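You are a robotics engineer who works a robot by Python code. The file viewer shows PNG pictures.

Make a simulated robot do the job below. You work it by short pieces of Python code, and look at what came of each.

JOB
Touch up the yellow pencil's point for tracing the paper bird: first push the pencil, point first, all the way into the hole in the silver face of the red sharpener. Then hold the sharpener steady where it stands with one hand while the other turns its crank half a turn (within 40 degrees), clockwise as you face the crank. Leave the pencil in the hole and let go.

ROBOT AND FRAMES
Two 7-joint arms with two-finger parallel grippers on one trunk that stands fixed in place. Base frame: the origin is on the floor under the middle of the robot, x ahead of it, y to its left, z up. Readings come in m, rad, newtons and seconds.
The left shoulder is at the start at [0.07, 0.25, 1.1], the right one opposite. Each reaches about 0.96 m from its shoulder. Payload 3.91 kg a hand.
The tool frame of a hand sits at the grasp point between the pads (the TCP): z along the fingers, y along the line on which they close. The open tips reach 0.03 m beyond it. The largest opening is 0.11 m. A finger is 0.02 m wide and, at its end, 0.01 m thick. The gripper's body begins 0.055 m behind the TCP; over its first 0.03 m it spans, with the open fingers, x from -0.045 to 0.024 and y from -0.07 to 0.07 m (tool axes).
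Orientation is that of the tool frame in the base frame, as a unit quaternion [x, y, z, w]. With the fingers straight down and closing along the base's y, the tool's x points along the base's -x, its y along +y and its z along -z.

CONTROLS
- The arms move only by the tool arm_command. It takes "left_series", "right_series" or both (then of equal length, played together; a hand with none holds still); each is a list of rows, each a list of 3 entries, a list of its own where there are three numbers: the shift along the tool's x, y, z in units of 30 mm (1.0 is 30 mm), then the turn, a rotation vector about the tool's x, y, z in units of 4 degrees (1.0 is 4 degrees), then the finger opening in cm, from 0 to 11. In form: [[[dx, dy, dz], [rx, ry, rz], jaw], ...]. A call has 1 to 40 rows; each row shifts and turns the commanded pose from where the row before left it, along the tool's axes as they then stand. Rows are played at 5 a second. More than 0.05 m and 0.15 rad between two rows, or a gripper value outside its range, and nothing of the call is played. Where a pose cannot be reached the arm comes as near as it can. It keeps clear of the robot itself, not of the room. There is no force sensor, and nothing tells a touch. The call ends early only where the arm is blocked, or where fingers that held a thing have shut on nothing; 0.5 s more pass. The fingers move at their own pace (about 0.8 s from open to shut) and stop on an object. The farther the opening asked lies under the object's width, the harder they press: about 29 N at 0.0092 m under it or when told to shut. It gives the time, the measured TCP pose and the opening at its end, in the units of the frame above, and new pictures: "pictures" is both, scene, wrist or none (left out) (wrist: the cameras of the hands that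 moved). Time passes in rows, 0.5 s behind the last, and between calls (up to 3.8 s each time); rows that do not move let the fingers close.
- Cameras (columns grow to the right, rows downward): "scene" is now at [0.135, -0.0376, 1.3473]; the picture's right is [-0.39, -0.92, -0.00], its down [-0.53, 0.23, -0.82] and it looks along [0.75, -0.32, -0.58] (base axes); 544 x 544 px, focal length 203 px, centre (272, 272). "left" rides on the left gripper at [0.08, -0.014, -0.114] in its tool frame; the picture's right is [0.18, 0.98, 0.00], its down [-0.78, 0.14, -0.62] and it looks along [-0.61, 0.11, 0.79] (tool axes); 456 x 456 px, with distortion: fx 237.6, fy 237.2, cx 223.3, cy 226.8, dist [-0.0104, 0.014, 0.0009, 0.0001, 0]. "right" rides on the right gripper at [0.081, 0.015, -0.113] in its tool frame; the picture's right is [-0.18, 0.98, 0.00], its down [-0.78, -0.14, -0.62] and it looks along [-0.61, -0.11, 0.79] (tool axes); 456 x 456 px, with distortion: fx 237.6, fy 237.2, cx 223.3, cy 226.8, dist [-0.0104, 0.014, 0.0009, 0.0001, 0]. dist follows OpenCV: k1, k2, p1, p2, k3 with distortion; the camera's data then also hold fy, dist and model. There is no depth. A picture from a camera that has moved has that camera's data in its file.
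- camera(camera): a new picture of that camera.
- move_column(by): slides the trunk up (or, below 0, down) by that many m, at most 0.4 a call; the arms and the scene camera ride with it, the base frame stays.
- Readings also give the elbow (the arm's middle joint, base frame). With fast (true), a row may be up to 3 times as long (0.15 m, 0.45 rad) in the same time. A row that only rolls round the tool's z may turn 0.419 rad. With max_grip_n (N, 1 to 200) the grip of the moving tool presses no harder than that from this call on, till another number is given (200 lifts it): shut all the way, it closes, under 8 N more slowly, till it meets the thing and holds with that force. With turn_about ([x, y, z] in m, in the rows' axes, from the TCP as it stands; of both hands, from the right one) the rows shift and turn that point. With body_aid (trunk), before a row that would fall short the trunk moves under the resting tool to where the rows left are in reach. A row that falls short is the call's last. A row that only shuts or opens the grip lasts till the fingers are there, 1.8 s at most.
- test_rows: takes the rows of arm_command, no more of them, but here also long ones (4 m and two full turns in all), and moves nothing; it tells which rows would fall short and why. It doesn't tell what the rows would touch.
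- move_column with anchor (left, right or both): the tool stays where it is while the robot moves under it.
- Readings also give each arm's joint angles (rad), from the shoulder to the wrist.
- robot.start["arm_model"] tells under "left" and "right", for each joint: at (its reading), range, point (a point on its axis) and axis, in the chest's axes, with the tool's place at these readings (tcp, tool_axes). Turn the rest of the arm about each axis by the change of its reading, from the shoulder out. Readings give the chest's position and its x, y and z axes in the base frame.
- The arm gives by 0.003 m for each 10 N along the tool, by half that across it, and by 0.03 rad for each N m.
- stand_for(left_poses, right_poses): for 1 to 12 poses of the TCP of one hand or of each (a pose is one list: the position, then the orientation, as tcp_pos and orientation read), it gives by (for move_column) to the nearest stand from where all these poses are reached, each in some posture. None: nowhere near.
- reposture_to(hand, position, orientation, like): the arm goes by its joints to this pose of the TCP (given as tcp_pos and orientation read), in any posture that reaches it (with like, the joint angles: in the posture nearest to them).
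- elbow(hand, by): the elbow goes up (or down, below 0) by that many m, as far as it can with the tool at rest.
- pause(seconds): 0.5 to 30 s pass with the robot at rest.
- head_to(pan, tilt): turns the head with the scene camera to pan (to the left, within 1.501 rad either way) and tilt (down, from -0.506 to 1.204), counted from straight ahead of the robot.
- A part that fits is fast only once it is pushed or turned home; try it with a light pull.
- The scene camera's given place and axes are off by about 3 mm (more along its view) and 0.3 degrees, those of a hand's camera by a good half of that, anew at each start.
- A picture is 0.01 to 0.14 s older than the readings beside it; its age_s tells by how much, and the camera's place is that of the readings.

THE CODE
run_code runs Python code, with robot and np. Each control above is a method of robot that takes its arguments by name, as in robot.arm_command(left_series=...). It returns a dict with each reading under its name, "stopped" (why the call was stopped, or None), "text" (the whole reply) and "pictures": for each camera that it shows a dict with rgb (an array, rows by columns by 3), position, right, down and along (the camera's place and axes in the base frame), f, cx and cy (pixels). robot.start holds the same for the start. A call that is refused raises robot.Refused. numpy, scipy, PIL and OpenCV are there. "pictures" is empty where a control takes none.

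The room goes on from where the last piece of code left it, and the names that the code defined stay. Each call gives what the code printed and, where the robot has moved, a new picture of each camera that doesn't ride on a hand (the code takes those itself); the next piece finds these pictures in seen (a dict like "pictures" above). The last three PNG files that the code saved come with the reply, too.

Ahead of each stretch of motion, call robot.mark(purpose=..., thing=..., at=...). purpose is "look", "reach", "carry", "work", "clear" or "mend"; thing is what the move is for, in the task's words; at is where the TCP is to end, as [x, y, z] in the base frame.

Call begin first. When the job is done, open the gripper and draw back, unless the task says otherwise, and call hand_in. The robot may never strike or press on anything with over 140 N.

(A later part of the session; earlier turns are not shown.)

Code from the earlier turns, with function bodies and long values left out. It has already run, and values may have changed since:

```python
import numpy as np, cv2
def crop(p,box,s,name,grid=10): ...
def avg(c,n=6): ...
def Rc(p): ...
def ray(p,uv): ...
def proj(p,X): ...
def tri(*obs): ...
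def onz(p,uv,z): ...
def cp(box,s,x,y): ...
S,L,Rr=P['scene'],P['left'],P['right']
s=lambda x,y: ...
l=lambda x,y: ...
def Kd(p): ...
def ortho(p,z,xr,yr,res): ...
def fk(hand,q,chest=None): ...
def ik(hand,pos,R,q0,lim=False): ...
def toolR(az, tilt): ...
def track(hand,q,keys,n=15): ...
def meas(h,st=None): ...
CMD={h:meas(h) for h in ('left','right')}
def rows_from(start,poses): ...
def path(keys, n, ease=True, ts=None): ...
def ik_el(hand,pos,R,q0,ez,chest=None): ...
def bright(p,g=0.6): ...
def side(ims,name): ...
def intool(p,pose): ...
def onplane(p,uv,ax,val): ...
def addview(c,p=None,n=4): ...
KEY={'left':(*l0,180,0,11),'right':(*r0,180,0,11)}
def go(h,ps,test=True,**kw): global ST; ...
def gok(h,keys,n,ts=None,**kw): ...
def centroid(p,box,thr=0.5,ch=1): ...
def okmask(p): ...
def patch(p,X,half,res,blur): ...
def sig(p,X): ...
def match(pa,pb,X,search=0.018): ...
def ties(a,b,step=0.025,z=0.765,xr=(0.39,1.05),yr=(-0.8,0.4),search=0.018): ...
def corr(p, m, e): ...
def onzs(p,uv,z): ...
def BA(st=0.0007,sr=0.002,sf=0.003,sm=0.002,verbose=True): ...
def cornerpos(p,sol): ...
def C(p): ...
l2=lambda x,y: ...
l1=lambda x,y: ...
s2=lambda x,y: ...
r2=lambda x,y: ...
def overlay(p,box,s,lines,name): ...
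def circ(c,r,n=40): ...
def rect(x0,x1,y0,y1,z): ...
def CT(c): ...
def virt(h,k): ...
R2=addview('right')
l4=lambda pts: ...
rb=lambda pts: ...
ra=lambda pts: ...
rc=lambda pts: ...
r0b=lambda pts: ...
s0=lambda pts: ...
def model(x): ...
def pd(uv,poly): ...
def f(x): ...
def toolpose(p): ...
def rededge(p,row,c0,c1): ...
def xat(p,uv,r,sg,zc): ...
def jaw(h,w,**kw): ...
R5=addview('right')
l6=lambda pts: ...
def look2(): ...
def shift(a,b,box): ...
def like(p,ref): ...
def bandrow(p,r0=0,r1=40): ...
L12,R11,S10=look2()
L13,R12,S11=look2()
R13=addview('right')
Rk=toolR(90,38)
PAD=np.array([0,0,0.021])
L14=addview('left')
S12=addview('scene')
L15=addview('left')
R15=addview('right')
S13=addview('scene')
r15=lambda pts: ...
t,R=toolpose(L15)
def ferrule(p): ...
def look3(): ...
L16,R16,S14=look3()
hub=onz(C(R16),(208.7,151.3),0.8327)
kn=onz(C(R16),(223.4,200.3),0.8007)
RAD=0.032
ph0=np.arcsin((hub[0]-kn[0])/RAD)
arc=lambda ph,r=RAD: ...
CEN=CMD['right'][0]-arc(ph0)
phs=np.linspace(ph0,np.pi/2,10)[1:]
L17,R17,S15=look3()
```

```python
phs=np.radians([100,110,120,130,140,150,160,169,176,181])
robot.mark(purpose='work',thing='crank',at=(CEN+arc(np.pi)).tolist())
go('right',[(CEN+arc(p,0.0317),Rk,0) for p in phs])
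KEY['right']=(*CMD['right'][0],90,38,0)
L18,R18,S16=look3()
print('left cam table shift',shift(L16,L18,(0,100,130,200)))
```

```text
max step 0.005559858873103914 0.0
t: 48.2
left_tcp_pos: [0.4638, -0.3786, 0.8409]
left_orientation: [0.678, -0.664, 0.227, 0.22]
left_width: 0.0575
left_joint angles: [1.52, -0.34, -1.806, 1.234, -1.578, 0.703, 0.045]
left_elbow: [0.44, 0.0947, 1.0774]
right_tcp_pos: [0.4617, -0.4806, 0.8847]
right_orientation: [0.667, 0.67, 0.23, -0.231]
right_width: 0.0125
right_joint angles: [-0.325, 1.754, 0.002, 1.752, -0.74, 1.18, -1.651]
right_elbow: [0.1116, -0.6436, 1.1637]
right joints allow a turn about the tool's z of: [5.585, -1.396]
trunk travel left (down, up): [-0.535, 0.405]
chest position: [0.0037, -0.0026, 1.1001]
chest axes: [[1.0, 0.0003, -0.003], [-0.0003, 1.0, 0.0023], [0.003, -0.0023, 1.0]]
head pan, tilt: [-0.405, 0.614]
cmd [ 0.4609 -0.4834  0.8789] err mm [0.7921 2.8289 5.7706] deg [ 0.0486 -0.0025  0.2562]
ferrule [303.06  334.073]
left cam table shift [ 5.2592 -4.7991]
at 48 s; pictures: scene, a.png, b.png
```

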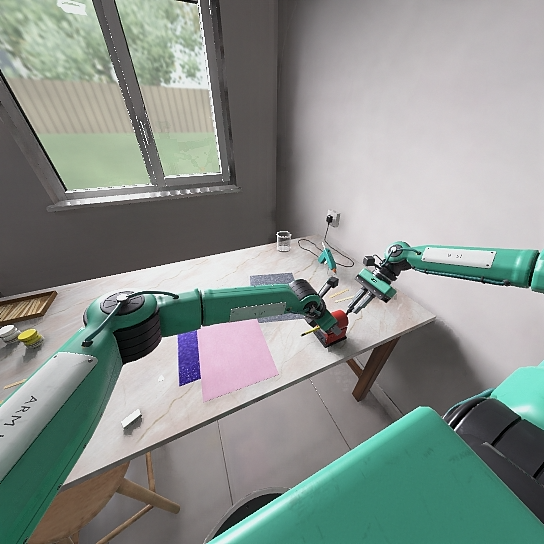

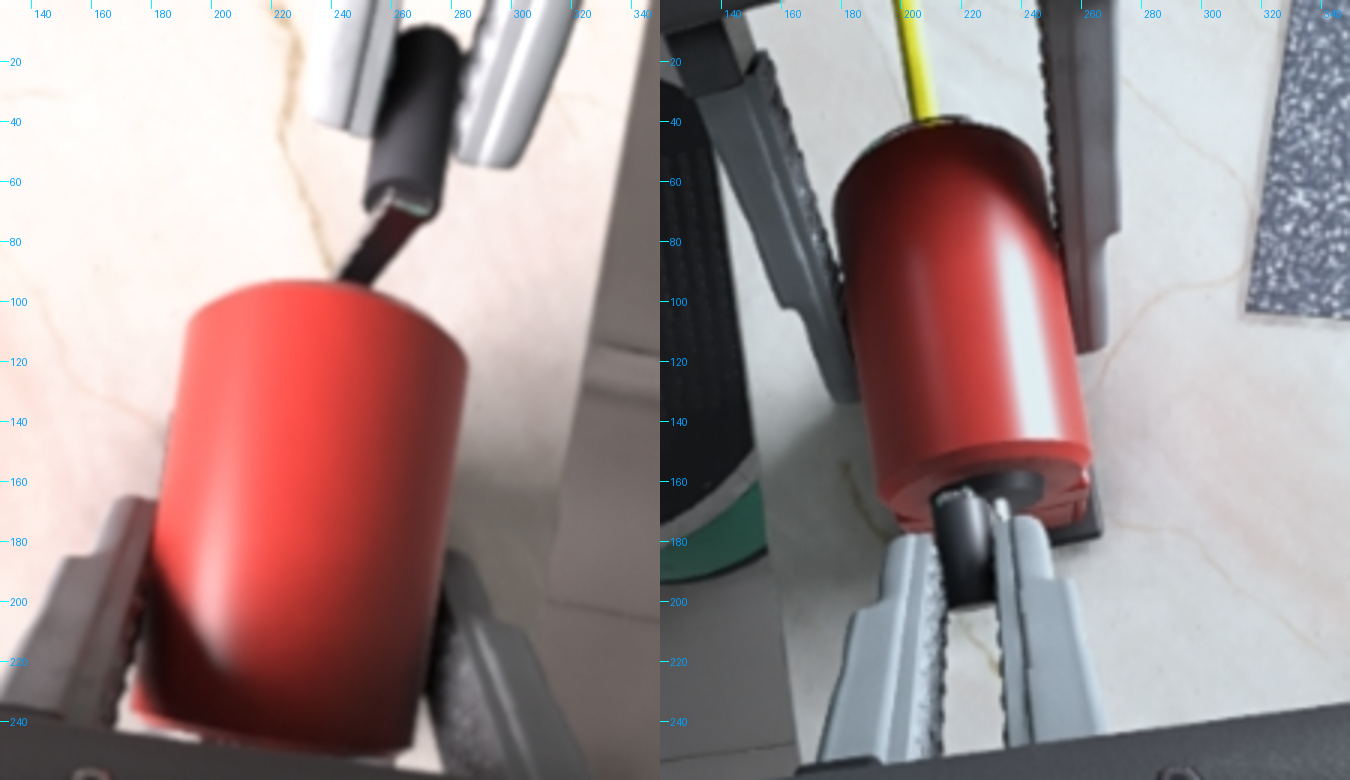

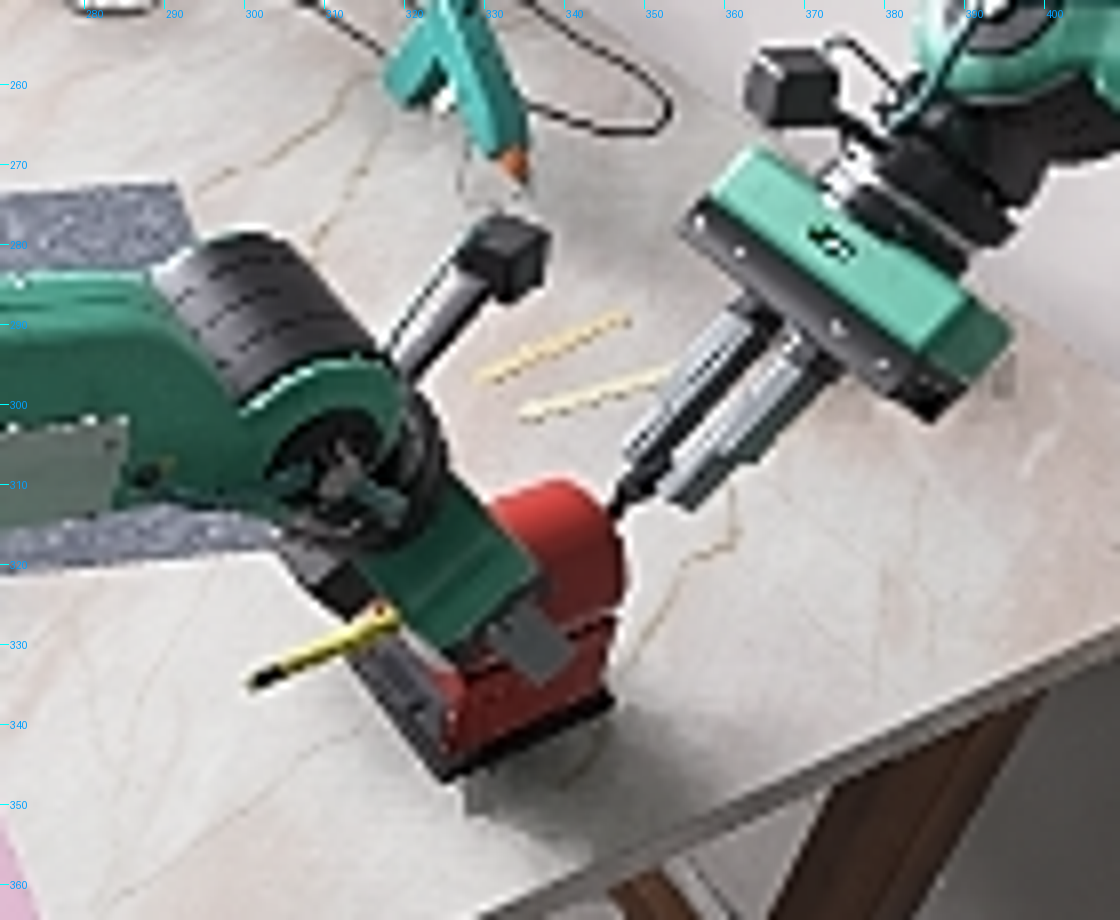

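```python
for a,b in ((R15,R16),(R15,R17),(R15,R18),(R5,R18),(R5,R17),(L15,L16),(L15,L17),(L15,L18),(L18,R18),(L17,R17)):
    ties(a,b,step=0.016,z=0.76,search=0.014,xr=(0.53,0.72),yr=(-0.62,-0.25))
sol=BA(verbose=False); z0=sol[0];print(z0)
for p in (R16,R17,R18,L16,L17,L18):
    t,R=toolpose(p);print(p['id'],p['cam'],t,R[:,1],np.round(sol[3][p['id']]*1000,1))
# knob (fixed in the right hand) in the frame of the left hand, i.e. of the sharpener
t0,R0=toolpose(L16);KN=[]
tr,Rr_=toolpose(R16);kt=Rr_.T@(onz(C(R16),(223.4,200.3),0.800)-tr);print('knob end in tool',kt)
for a,b in ((L16,R16),(L17,R17),(L18,R18)):
    t,R=toolpose(a);tr,Rr_=toolpose(b);KN.append(t0+R0@R.T@(tr+Rr_@kt-t));print(KN[-1])
K=np.array(KN)[:,[0,2]];cc=np.linalg.solve(2*(K[1:]-K[0]),(K[1:]**2).sum(1)-(K[0]**2).sum());print('centre',cc,'r',np.linalg.norm(K-cc,axis=1),'angles',np.degrees(np.arctan2(-(K-cc)[:,0],-(K-cc)[:,1])))
print('hub',onz(C(R16),(208.7,151.3),0.832))
crop(bright(R17,0.8),(200,130,300,210),11,'a.png');crop(bright(L18,0.8),(210,0,320,110),9,'b.png');crop(bright(R18,0.8),(180,135,280,215),11,'c.png')
```

```text
44 47 25 [0.0006 0.0005]
44 50 22 [-0.0009  0.0002]
44 53 30 [ 0.0005 -0.0011]
16 53 42 [0.0009 0.0006]
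16 50 10 [-0.0005  0.0019]
43 46 47 [-0.0004 -0.0003]
43 49 46 [-0.0004 -0.0003]
43 52 43 [-0.0013  0.0004]
52 53 40 [0.0031 0.0072]
49 50 12 [0.0009 0.0092]
0.7605630492764972
47 right [ 0.461  -0.4834  0.8168] [1.     0.0004 0.0002] [ 0.1 -0.5 -0.7 -1.5  0.5 -1.4]
50 right [ 0.4277 -0.4827  0.848 ] [1.     0.0004 0.0004] [ 1.2 -0.3 -0.4 -1.3 -1.5 -1.5]
53 right [ 0.4604 -0.4817  0.8849] [1.     0.0038 0.0017] [ 0.4  0.4 -0.7 -0.   0.3  0.9]
46 left [ 0.46   -0.3813  0.8419] [-1.      0.0032 -0.0031] [-0.2 -0.   0.2 -0.2  0.1  0. ]
49 left [ 0.4594 -0.3811  0.8418] [-1.      0.0066 -0.0025] [-0.3 -0.   0.2 -0.3  0.   0.1]
52 left [ 0.4634 -0.38    0.8419] [-0.9998 -0.0212 -0.0036] [ 0.3 -0.6  0.6 -0.8 -0.4  0.9]
knob end in tool [-0.0034 -0.      0.0187]
[ 0.461  -0.4745  0.8   ]
[ 0.4286 -0.4743  0.831 ]
[ 0.4547 -0.4741  0.8679]
centre [0.4629 0.8344] r [0.0345 0.0345 0.0345] angles [  3.2112  84.3381 166.2348]
hub [ 0.4601 -0.4516  0.832 ]
at 48 s; pictures: a.png, b.png, c.png
```

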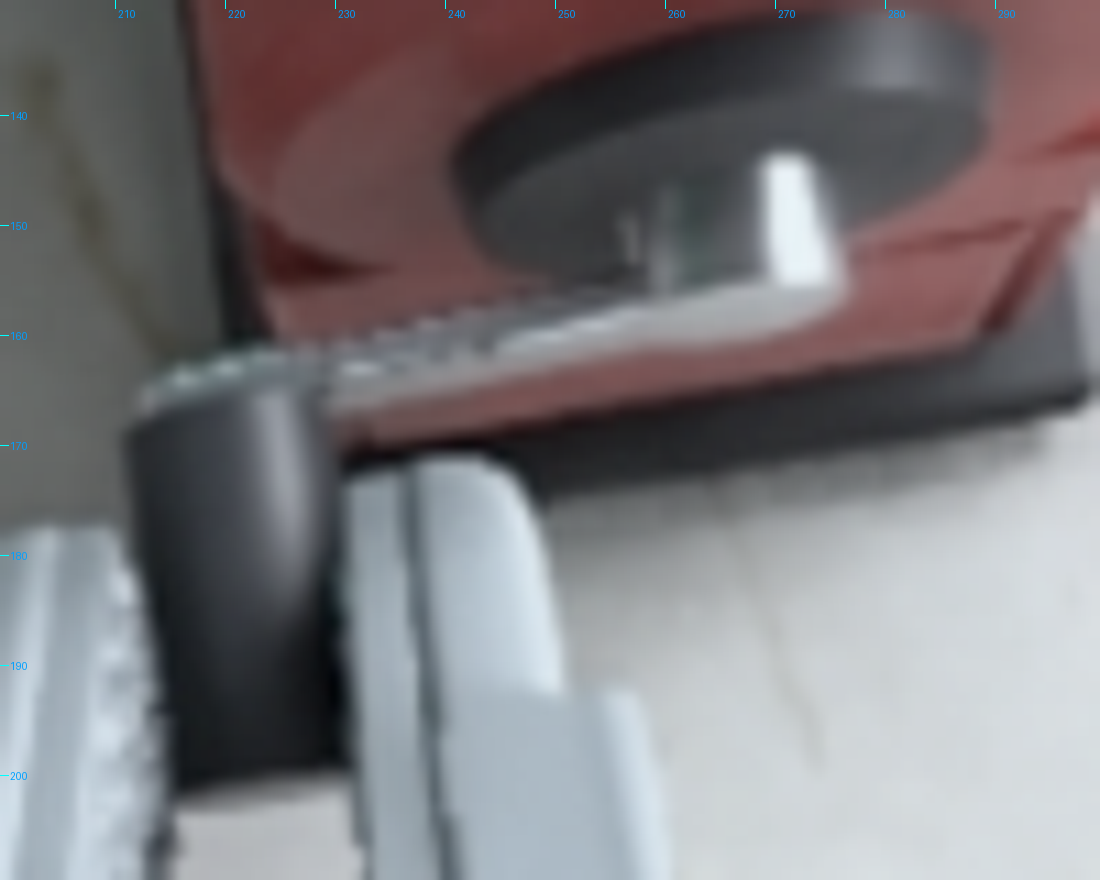

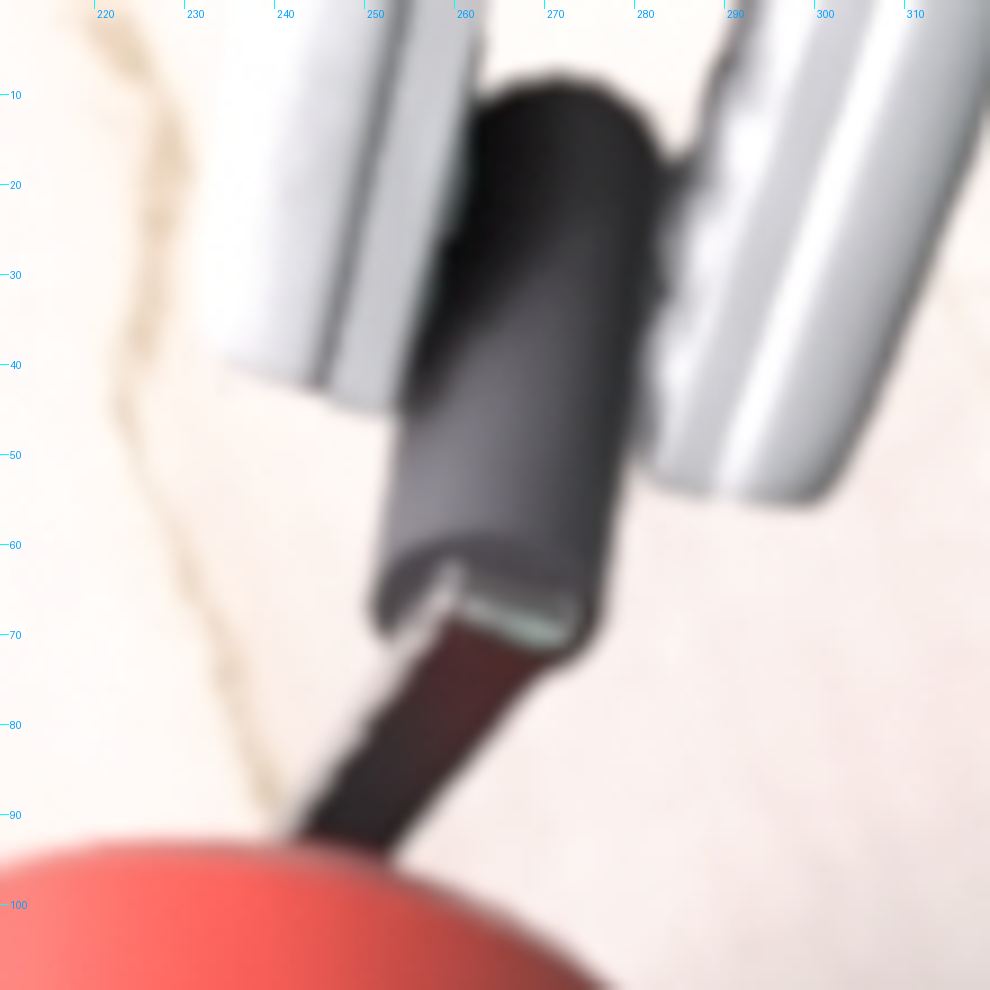

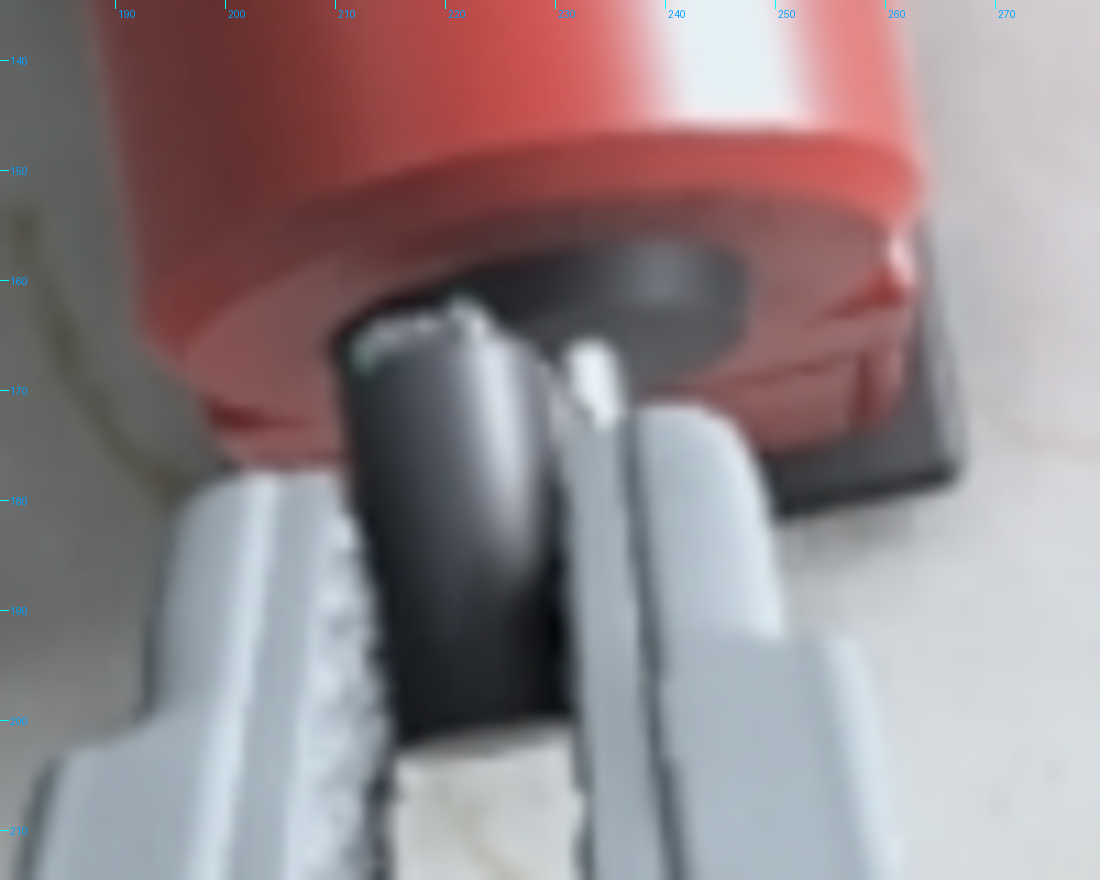

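```python
k=np.array(KEY['right'])
robot.mark(purpose='work',thing='crank',at=(k[:3]+[0,0.0005,0.0045]).tolist())
gok('right',[tuple(k+[0,0.0005,0.0045,0,0,0])],3)
L19,R19,S17=look3()
print('left cam table shift',shift(L16,L19,(0,100,130,200)))
```

```text
max step 0.0024829281830377487 0.0
t: 48.9
left_tcp_pos: [0.4638, -0.3788, 0.8409]
left_orientation: [0.676, -0.665, 0.227, 0.22]
left_width: 0.0575
left_joint angles: [1.52, -0.339, -1.805, 1.236, -1.576, 0.703, 0.038]
left_elbow: [0.4392, 0.1014, 1.0758]
right_tcp_pos: [0.4618, -0.4807, 0.8848]
right_orientation: [0.668, 0.669, 0.229, -0.231]
right_width: 0.0124
right_joint angles: [-0.323, 1.754, 0.002, 1.754, -0.742, 1.182, -1.648]
right_elbow: [0.1116, -0.6436, 1.1637]
right joints allow a turn about the tool's z of: [5.585, -1.396]
trunk travel left (down, up): [-0.535, 0.405]
chest position: [0.0042, -0.003, 1.0999]
chest axes: [[1.0, 0.0, -0.0035], [0.0, 1.0, 0.0027], [0.0035, -0.0027, 1.0]]
head pan, tilt: [-0.405, 0.614]
cmd [ 0.4609 -0.4829  0.8834] err mm [0.8921 2.2289 1.3706] deg [-0.028   0.1269  0.1294]
ferrule [303.0316 333.8638]
left cam table shift [ 4.6592 -2.6107]
at 49 s; pictures: scene, a.png, b.png
```

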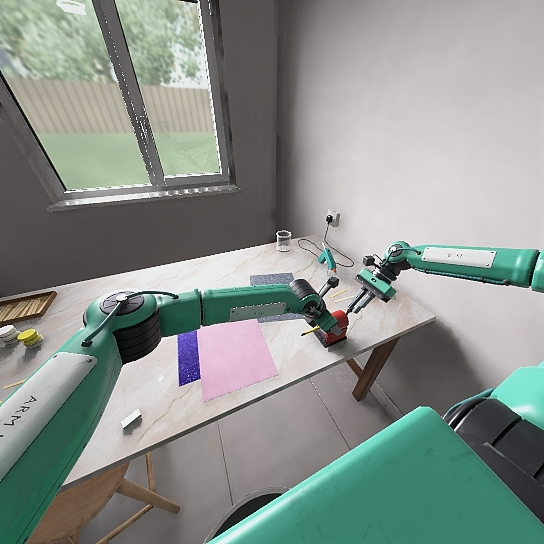

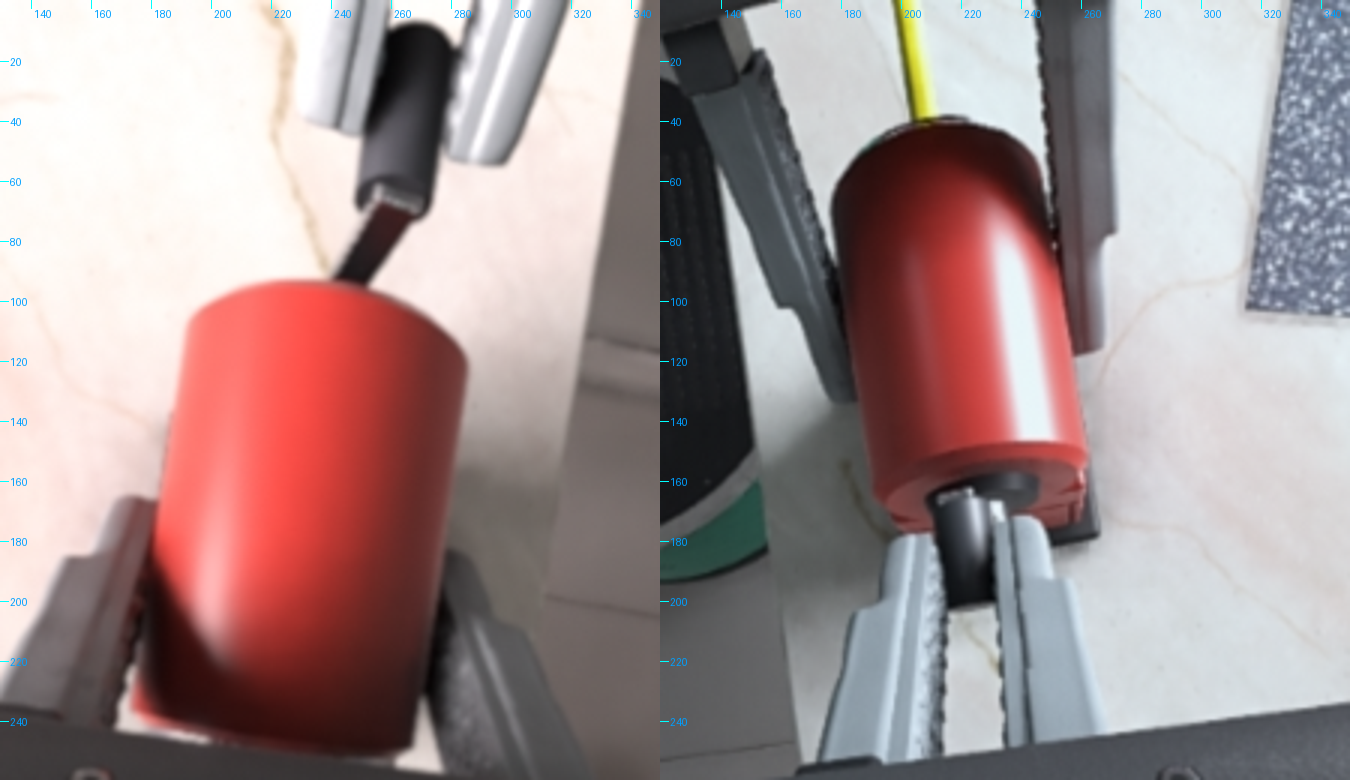

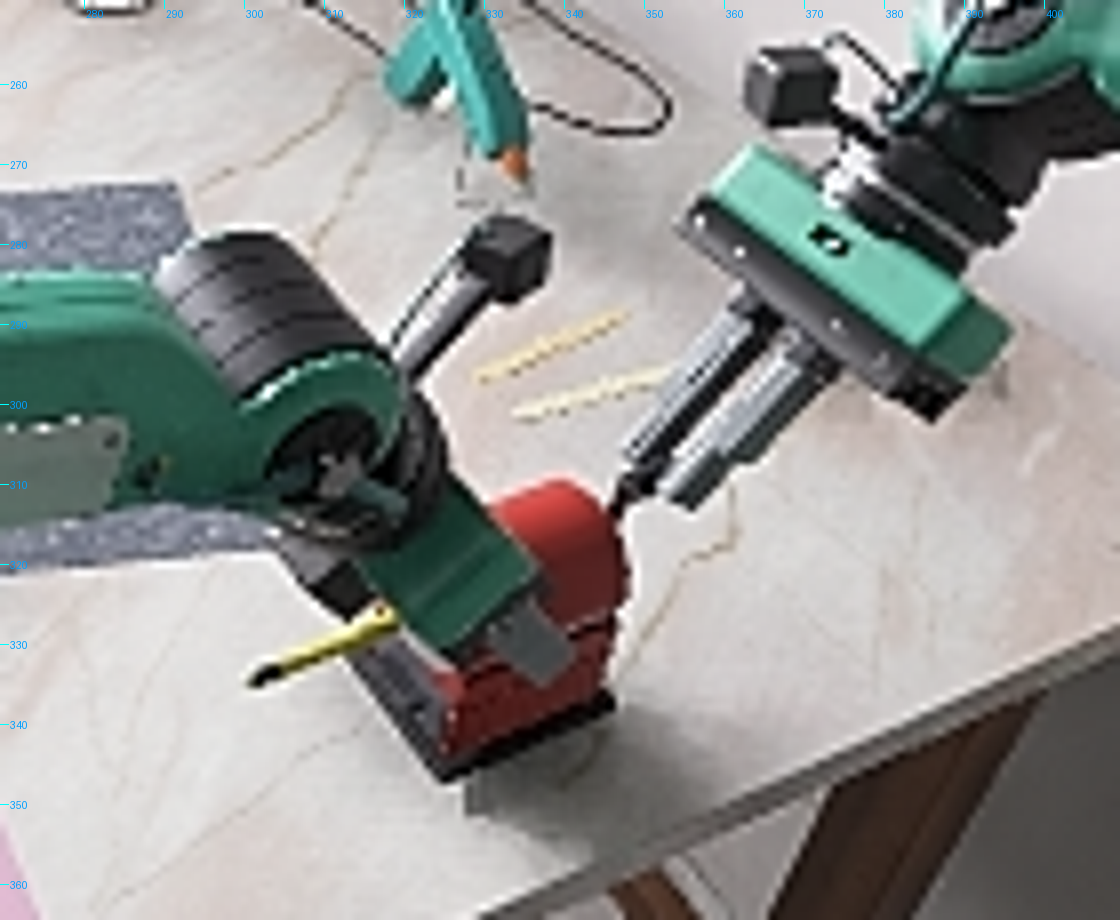

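```python
k=np.array(KEY['right']);k[5]=4.5
end=k+[0,-0.055,0.08,0,0,3.5]
robot.mark(purpose='clear',thing='crank',at=end[:3].tolist())
if go('right',[(*CMD['right'],4.5)]+path([tuple(k),tuple(end)],7)): KEY['right']=tuple(end)
L20,R20,S18=look3()
print('left cam table shift',shift(L16,L20,(0,100,130,200)))
```

```text
max step 0.025842088130973512 0.0
t: 52.1
left_tcp_pos: [0.4597, -0.3812, 0.8403]
left_orientation: [0.671, -0.671, 0.224, 0.223]
left_width: 0.0575
left_joint angles: [1.517, -0.339, -1.799, 1.239, -1.567, 0.709, 0.019]
left_elbow: [0.4398, 0.0983, 1.0717]
right_tcp_pos: [0.4597, -0.5346, 0.9651]
right_orientation: [0.668, 0.669, 0.232, -0.23]
right_width: 0.0785
right_joint angles: [-0.03, 1.803, -0.159, 1.635, -0.674, 1.393, -1.676]
right_elbow: [0.0912, -0.6415, 1.1871]
right joints allow a turn about the tool's z of: [5.411, -1.571]
trunk travel left (down, up): [-0.535, 0.405]
chest position: [0.0039, -0.0031, 1.0998]
chest axes: [[1.0, 0.0, -0.0034], [0.0, 1.0, 0.003], [0.0034, -0.003, 1.0]]
head pan, tilt: [-0.405, 0.614]
cmd [ 0.4609 -0.5379  0.9634] err mm [-1.2079  3.3289  1.6706] deg [ 0.1252 -0.1796  0.0238]
ferrule [303.3059 334.1675]
left cam table shift [ 0.0551 -0.5349]
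at 52 s; pictures: scene, a.png, b.png
```

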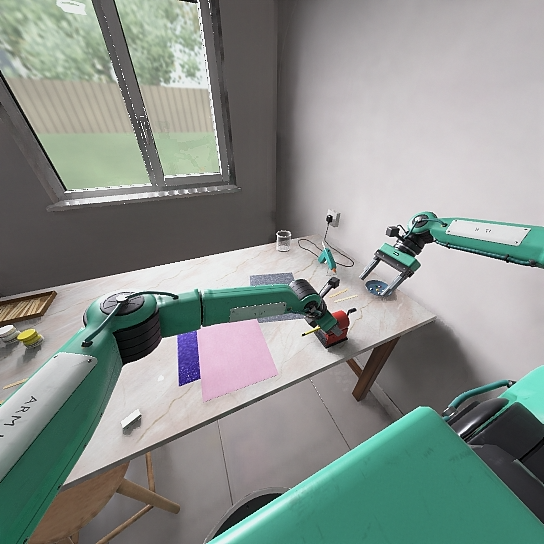

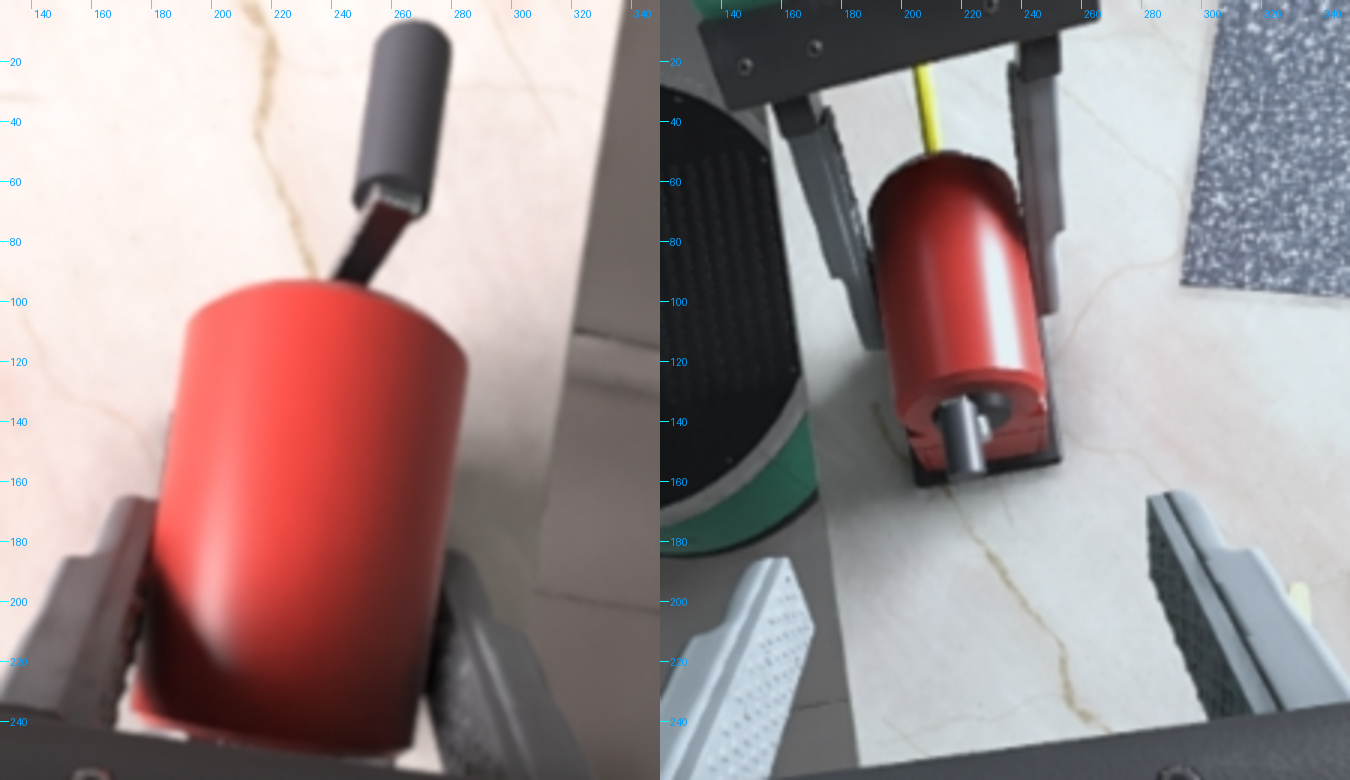

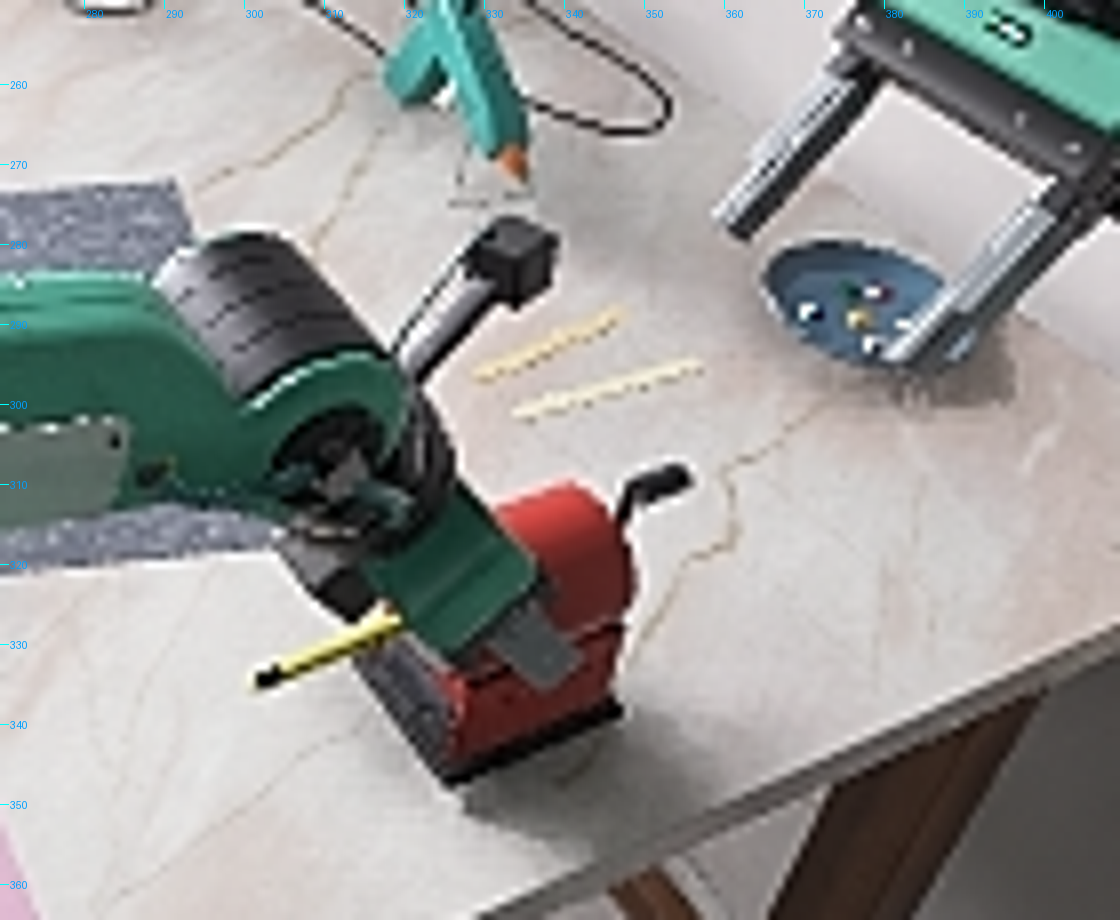

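```python
k=np.array(KEY['left']);k[5]=9
end=k+[0,0.095,0.115,0,0,0]
robot.mark(purpose='clear',thing='red sharpener',at=end[:3].tolist())
if go('left',[(*CMD['left'],9)]+path([tuple(k),tuple(end)],8)): KEY['left']=tuple(end)
L21,R21,S19=look3()
side([crop(L21,(185,40,295,220),6,'c.png'),crop(R21,(170,0,280,180),6,'c.png')],'c.png')
```

```text
max step 0.03135841215548425 0.0
t: 54.6
left_tcp_pos: [0.4573, -0.2856, 0.9568]
left_orientation: [0.671, -0.671, 0.223, 0.222]
left_width: 0.0898
left_joint angles: [1.717, -0.079, -1.686, 1.587, -1.494, 0.799, 0.108]
left_elbow: [0.4633, 0.1985, 1.1549]
right_tcp_pos: [0.4595, -0.5351, 0.9646]
right_orientation: [0.668, 0.669, 0.232, -0.23]
right_width: 0.0785
right_joint angles: [-0.031, 1.801, -0.159, 1.634, -0.674, 1.395, -1.677]
right_elbow: [0.0904, -0.6411, 1.1872]
left joints allow a turn about the tool's z of: [2.967, -2.967]
trunk travel left (down, up): [-0.535, 0.405]
chest position: [0.0038, -0.0028, 1.0999]
chest axes: [[1.0, 0.0, -0.0033], [0.0, 1.0, 0.0027], [0.0033, -0.0027, 1.0]]
head pan, tilt: [-0.405, 0.614]
cmd [ 0.4585 -0.286   0.9545] err mm [-1.2  0.4  2.3] deg [ 0.3094 -0.0773  0.1757]
ferrule [303.2841 334.1815]
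at 55 s; pictures: scene, a.png, b.png, c.png
```

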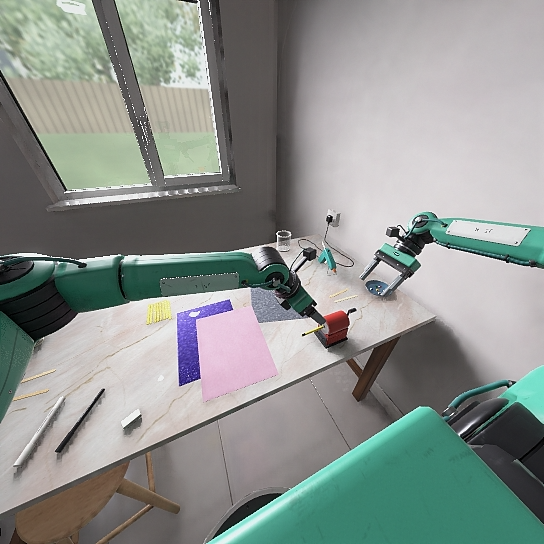

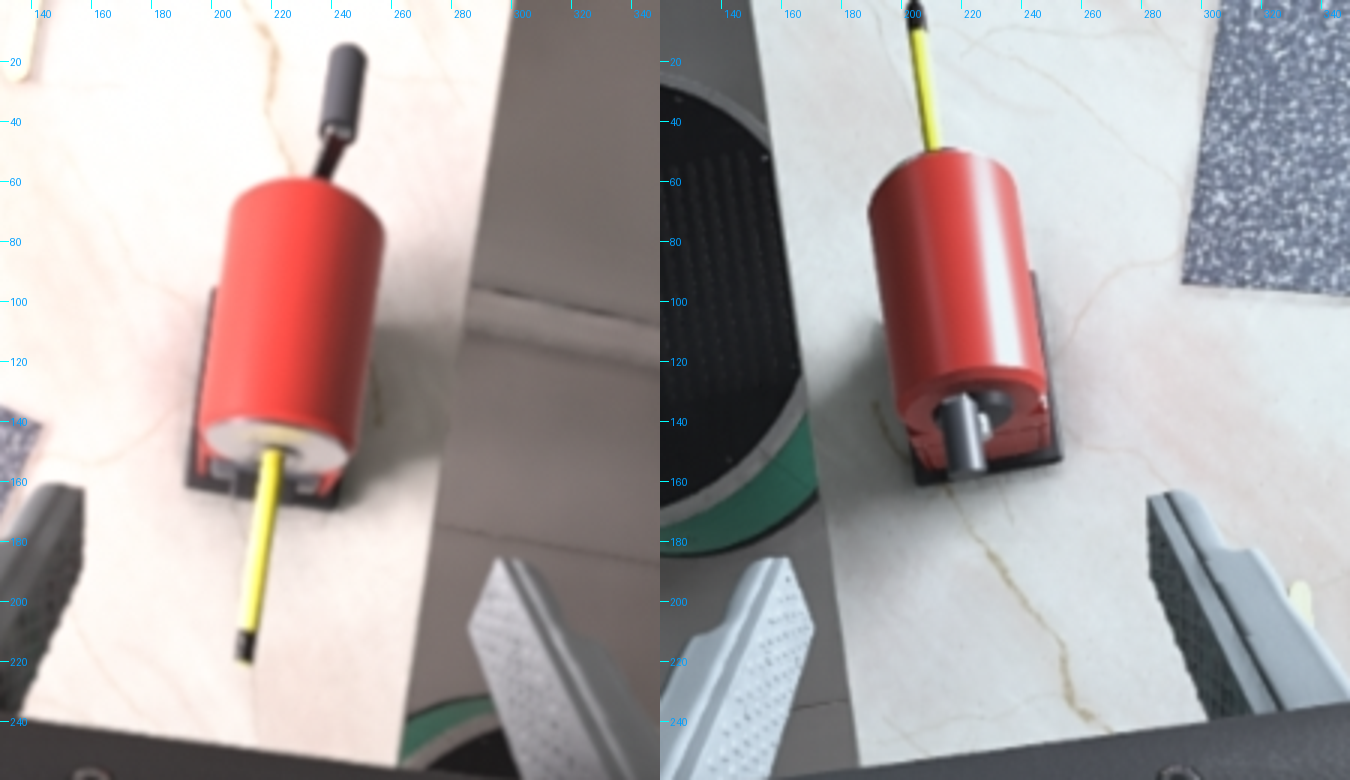

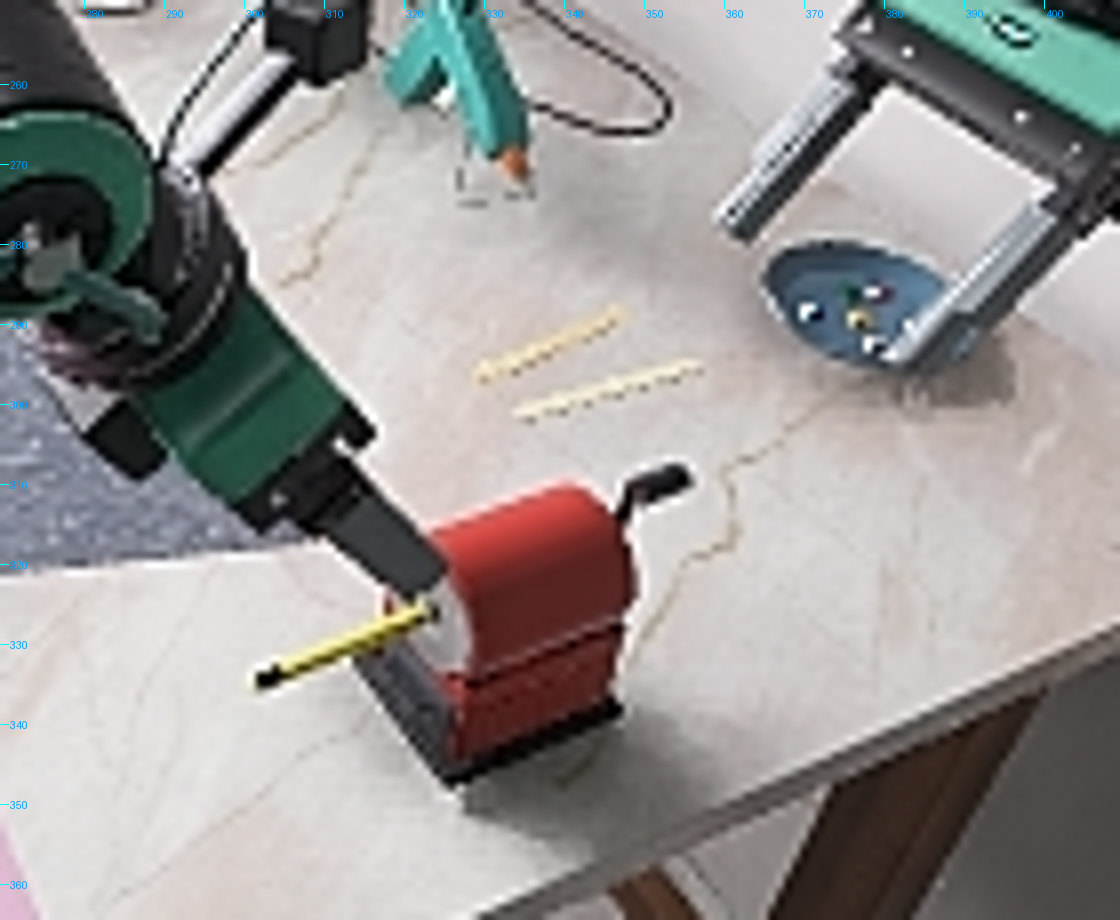

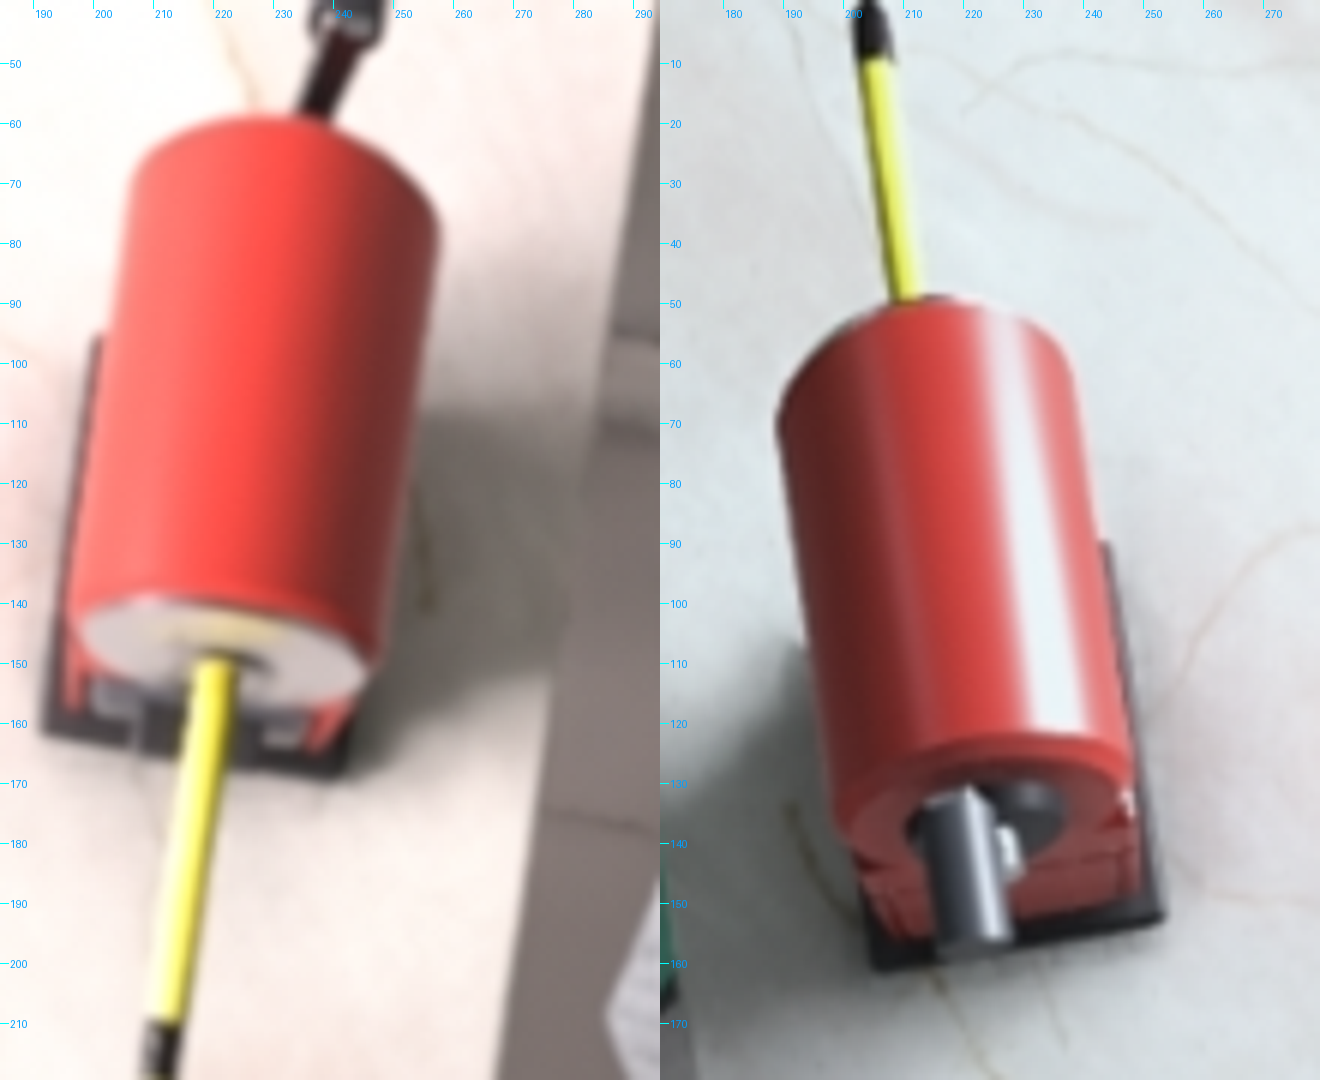

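```python
for a,b in ((R5,R21),(R18,R21),(L14,L21),(L15,L21),(L21,R21),(R2,L21)):
    ties(a,b,step=0.016,z=0.76,search=0.014,xr=(0.53,0.72),yr=(-0.62,-0.2))
sol=BA(verbose=False);z0=sol[0]
b,e=tri((C(L21),(211.3,209.5)),(C(R21),(205.3,9.2)));print('band',b,e)
m=onz(C(L21),(220.5,149),0.835);print('mouth',m,'sticking out',b[1]-m[1])
b2,_=tri((C(R11),(191,9.4)),(C(L12),(218.3,238.2)));m2=onz(C(L12),(231,143),0.8365);print('when pressed',b2,m2,b2[1]-m2[1])
b3,_=tri((C(R13),(196.3,17.7)),(C(L14),(214.3,234.6)));m3=onz(C(L14),(229,140.7),0.835);print('after release',b3,m3,b3[1]-m3[1])
kn,e=tri((C(L21),(246,13.5)),(C(R21),(221.5,155.3)));print('knob top',kn,e)
dx=(onz(C(R21),(210.3,138),0.832)+onz(C(R21),(237,134),0.832))/2;print('axis',dx,'angle',np.degrees(np.arctan2(-(kn[0]-dx[0]),-0.033)))
side([crop(p,(0,200,460,480),2,'a.png',0).crop((0,0,920,560)).resize((690,420)) for p in (S,S19)],'a.png')
```

```text
16 62 44 [ 0.0008 -0.0001]
53 62 96 [-0.0002 -0.0004]
41 61 17 [-0.0009 -0.0006]
43 61 31 [-0.0017 -0.0016]
61 62 71 [0.0032 0.0091]
10 61 7 [ 0.0002 -0.009 ]
band [ 0.4603 -0.2915  0.8313] [array([0.3, 0. ]), array([ 0.3, -0.1])]
mouth [ 0.4607 -0.3581  0.835 ] sticking out 0.06657715429481642
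when pressed [ 0.4596 -0.2961  0.8391] [ 0.4617 -0.3596  0.8365] 0.06346287721762173
after release [ 0.4609 -0.2917  0.8321] [ 0.4617 -0.3563  0.835 ] 0.06462877623867852
knob top [ 0.4576 -0.4742  0.8722] [array([0.3, 0.1]), array([ 0.3, -0. ])]
axis [ 0.4599 -0.4403  0.832 ] angle 176.06901023135137
at 55 s; pictures: a.png
```

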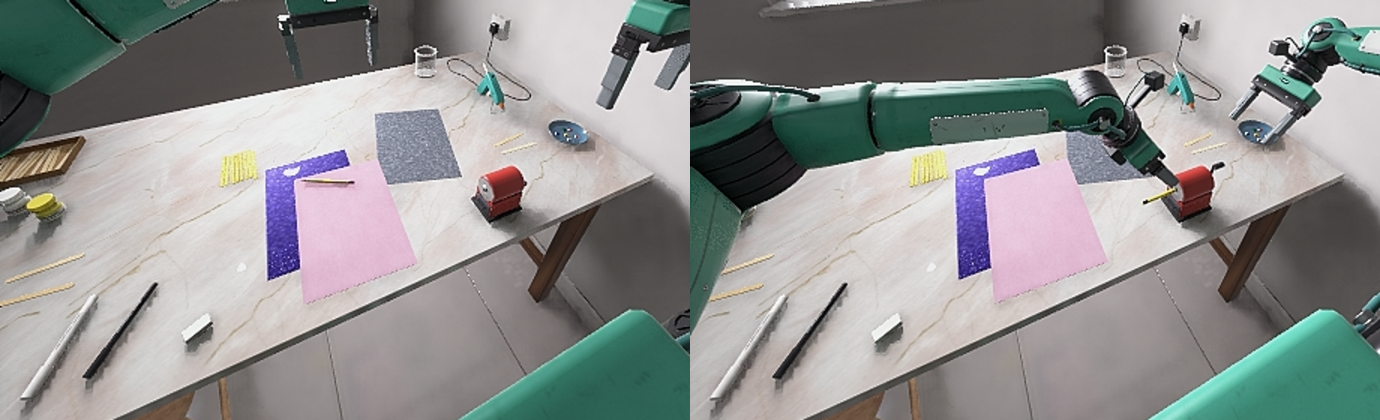

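```python
t0,R0=toolpose(R13)
for nm,p,bb in (('pressed',R11,b2),('released',R13,b3)):
    t,R=toolpose(p);print(nm,t0+R0@R.T@(bb-t))
def fitdisc(p,y0):
    # red/silver boundary round the face, found along rays from the face's centre
    q=C(p);im=p['rgb'].astype(np.float32);red=im[...,0]-im[...,1];pts=[]
    c=np.array([0.4605,y0,0.832])
    for a in np.radians(np.r_[np.arange(50,131,8)]):
        u0=proj(q,c+0.026*np.array([np.cos(a),0,np.sin(a)])+[0,0.004,0])[0];u1=proj(q,c+0.026*np.array([np.cos(a),0,np.sin(a)])-[0,0.008,0])[0]
        s_=np.linspace(0,1,121);uv=(u0+(u1-u0)*s_[:,None]).astype(np.float32)
        v=cv2.remap(red,uv[None,:,0],uv[None,:,1],cv2.INTER_LINEAR)[0];i=np.argmax(v>(v[:20].mean()+v[-20:].mean())/2)
        pts.append(y0+0.004-0.012*s_[i])
    return np.median(pts),np.std(pts)
for nm,p,bb,y0 in (('pressed',L12,b2,-0.361),('released',L14,b3,-0.358),('final',L21,b,-0.358)):
    y,s_=fitdisc(p,y0);print(nm,y,s_,'band - face',bb[1]-y)
crop(L21,(190,125,255,228),10,'a.png')
```

```text
pressed [ 0.4592 -0.2928  0.8393]
released [ 0.4609 -0.2917  0.8321]
pressed -0.3635 0.00013787046261911923 band - face 0.0673988826182173
released -0.3601 0.00014431370787624468 band - face 0.0684187292918158
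final -0.3604 0.00036386356538525914 band - face 0.06888067278831289
at 55 s; pictures: a.png
```

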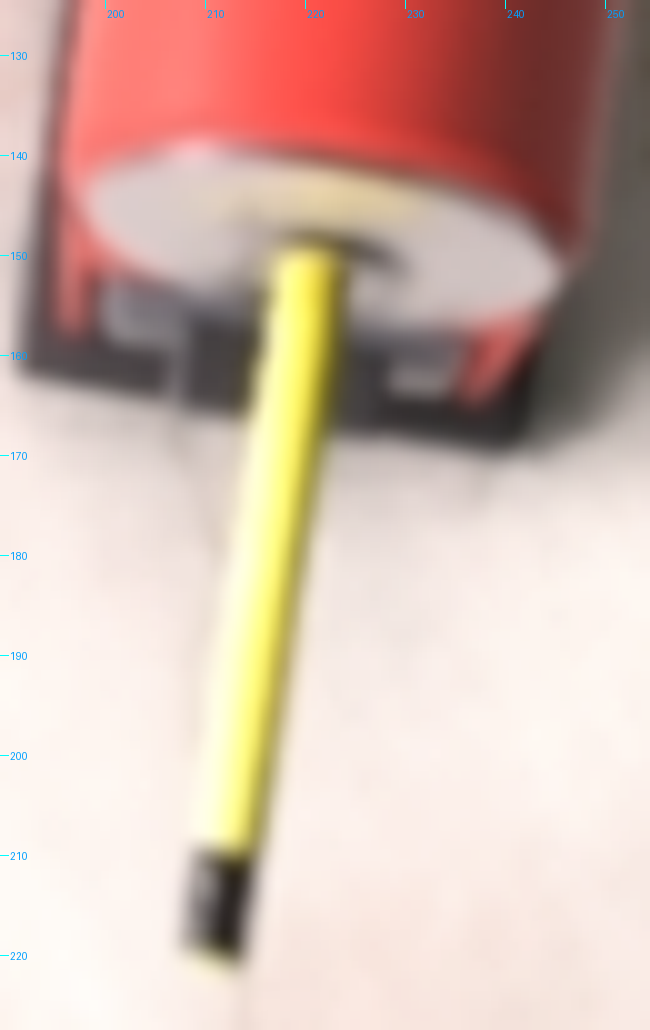

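Request:
hand_in()

```text
Handed in.
```

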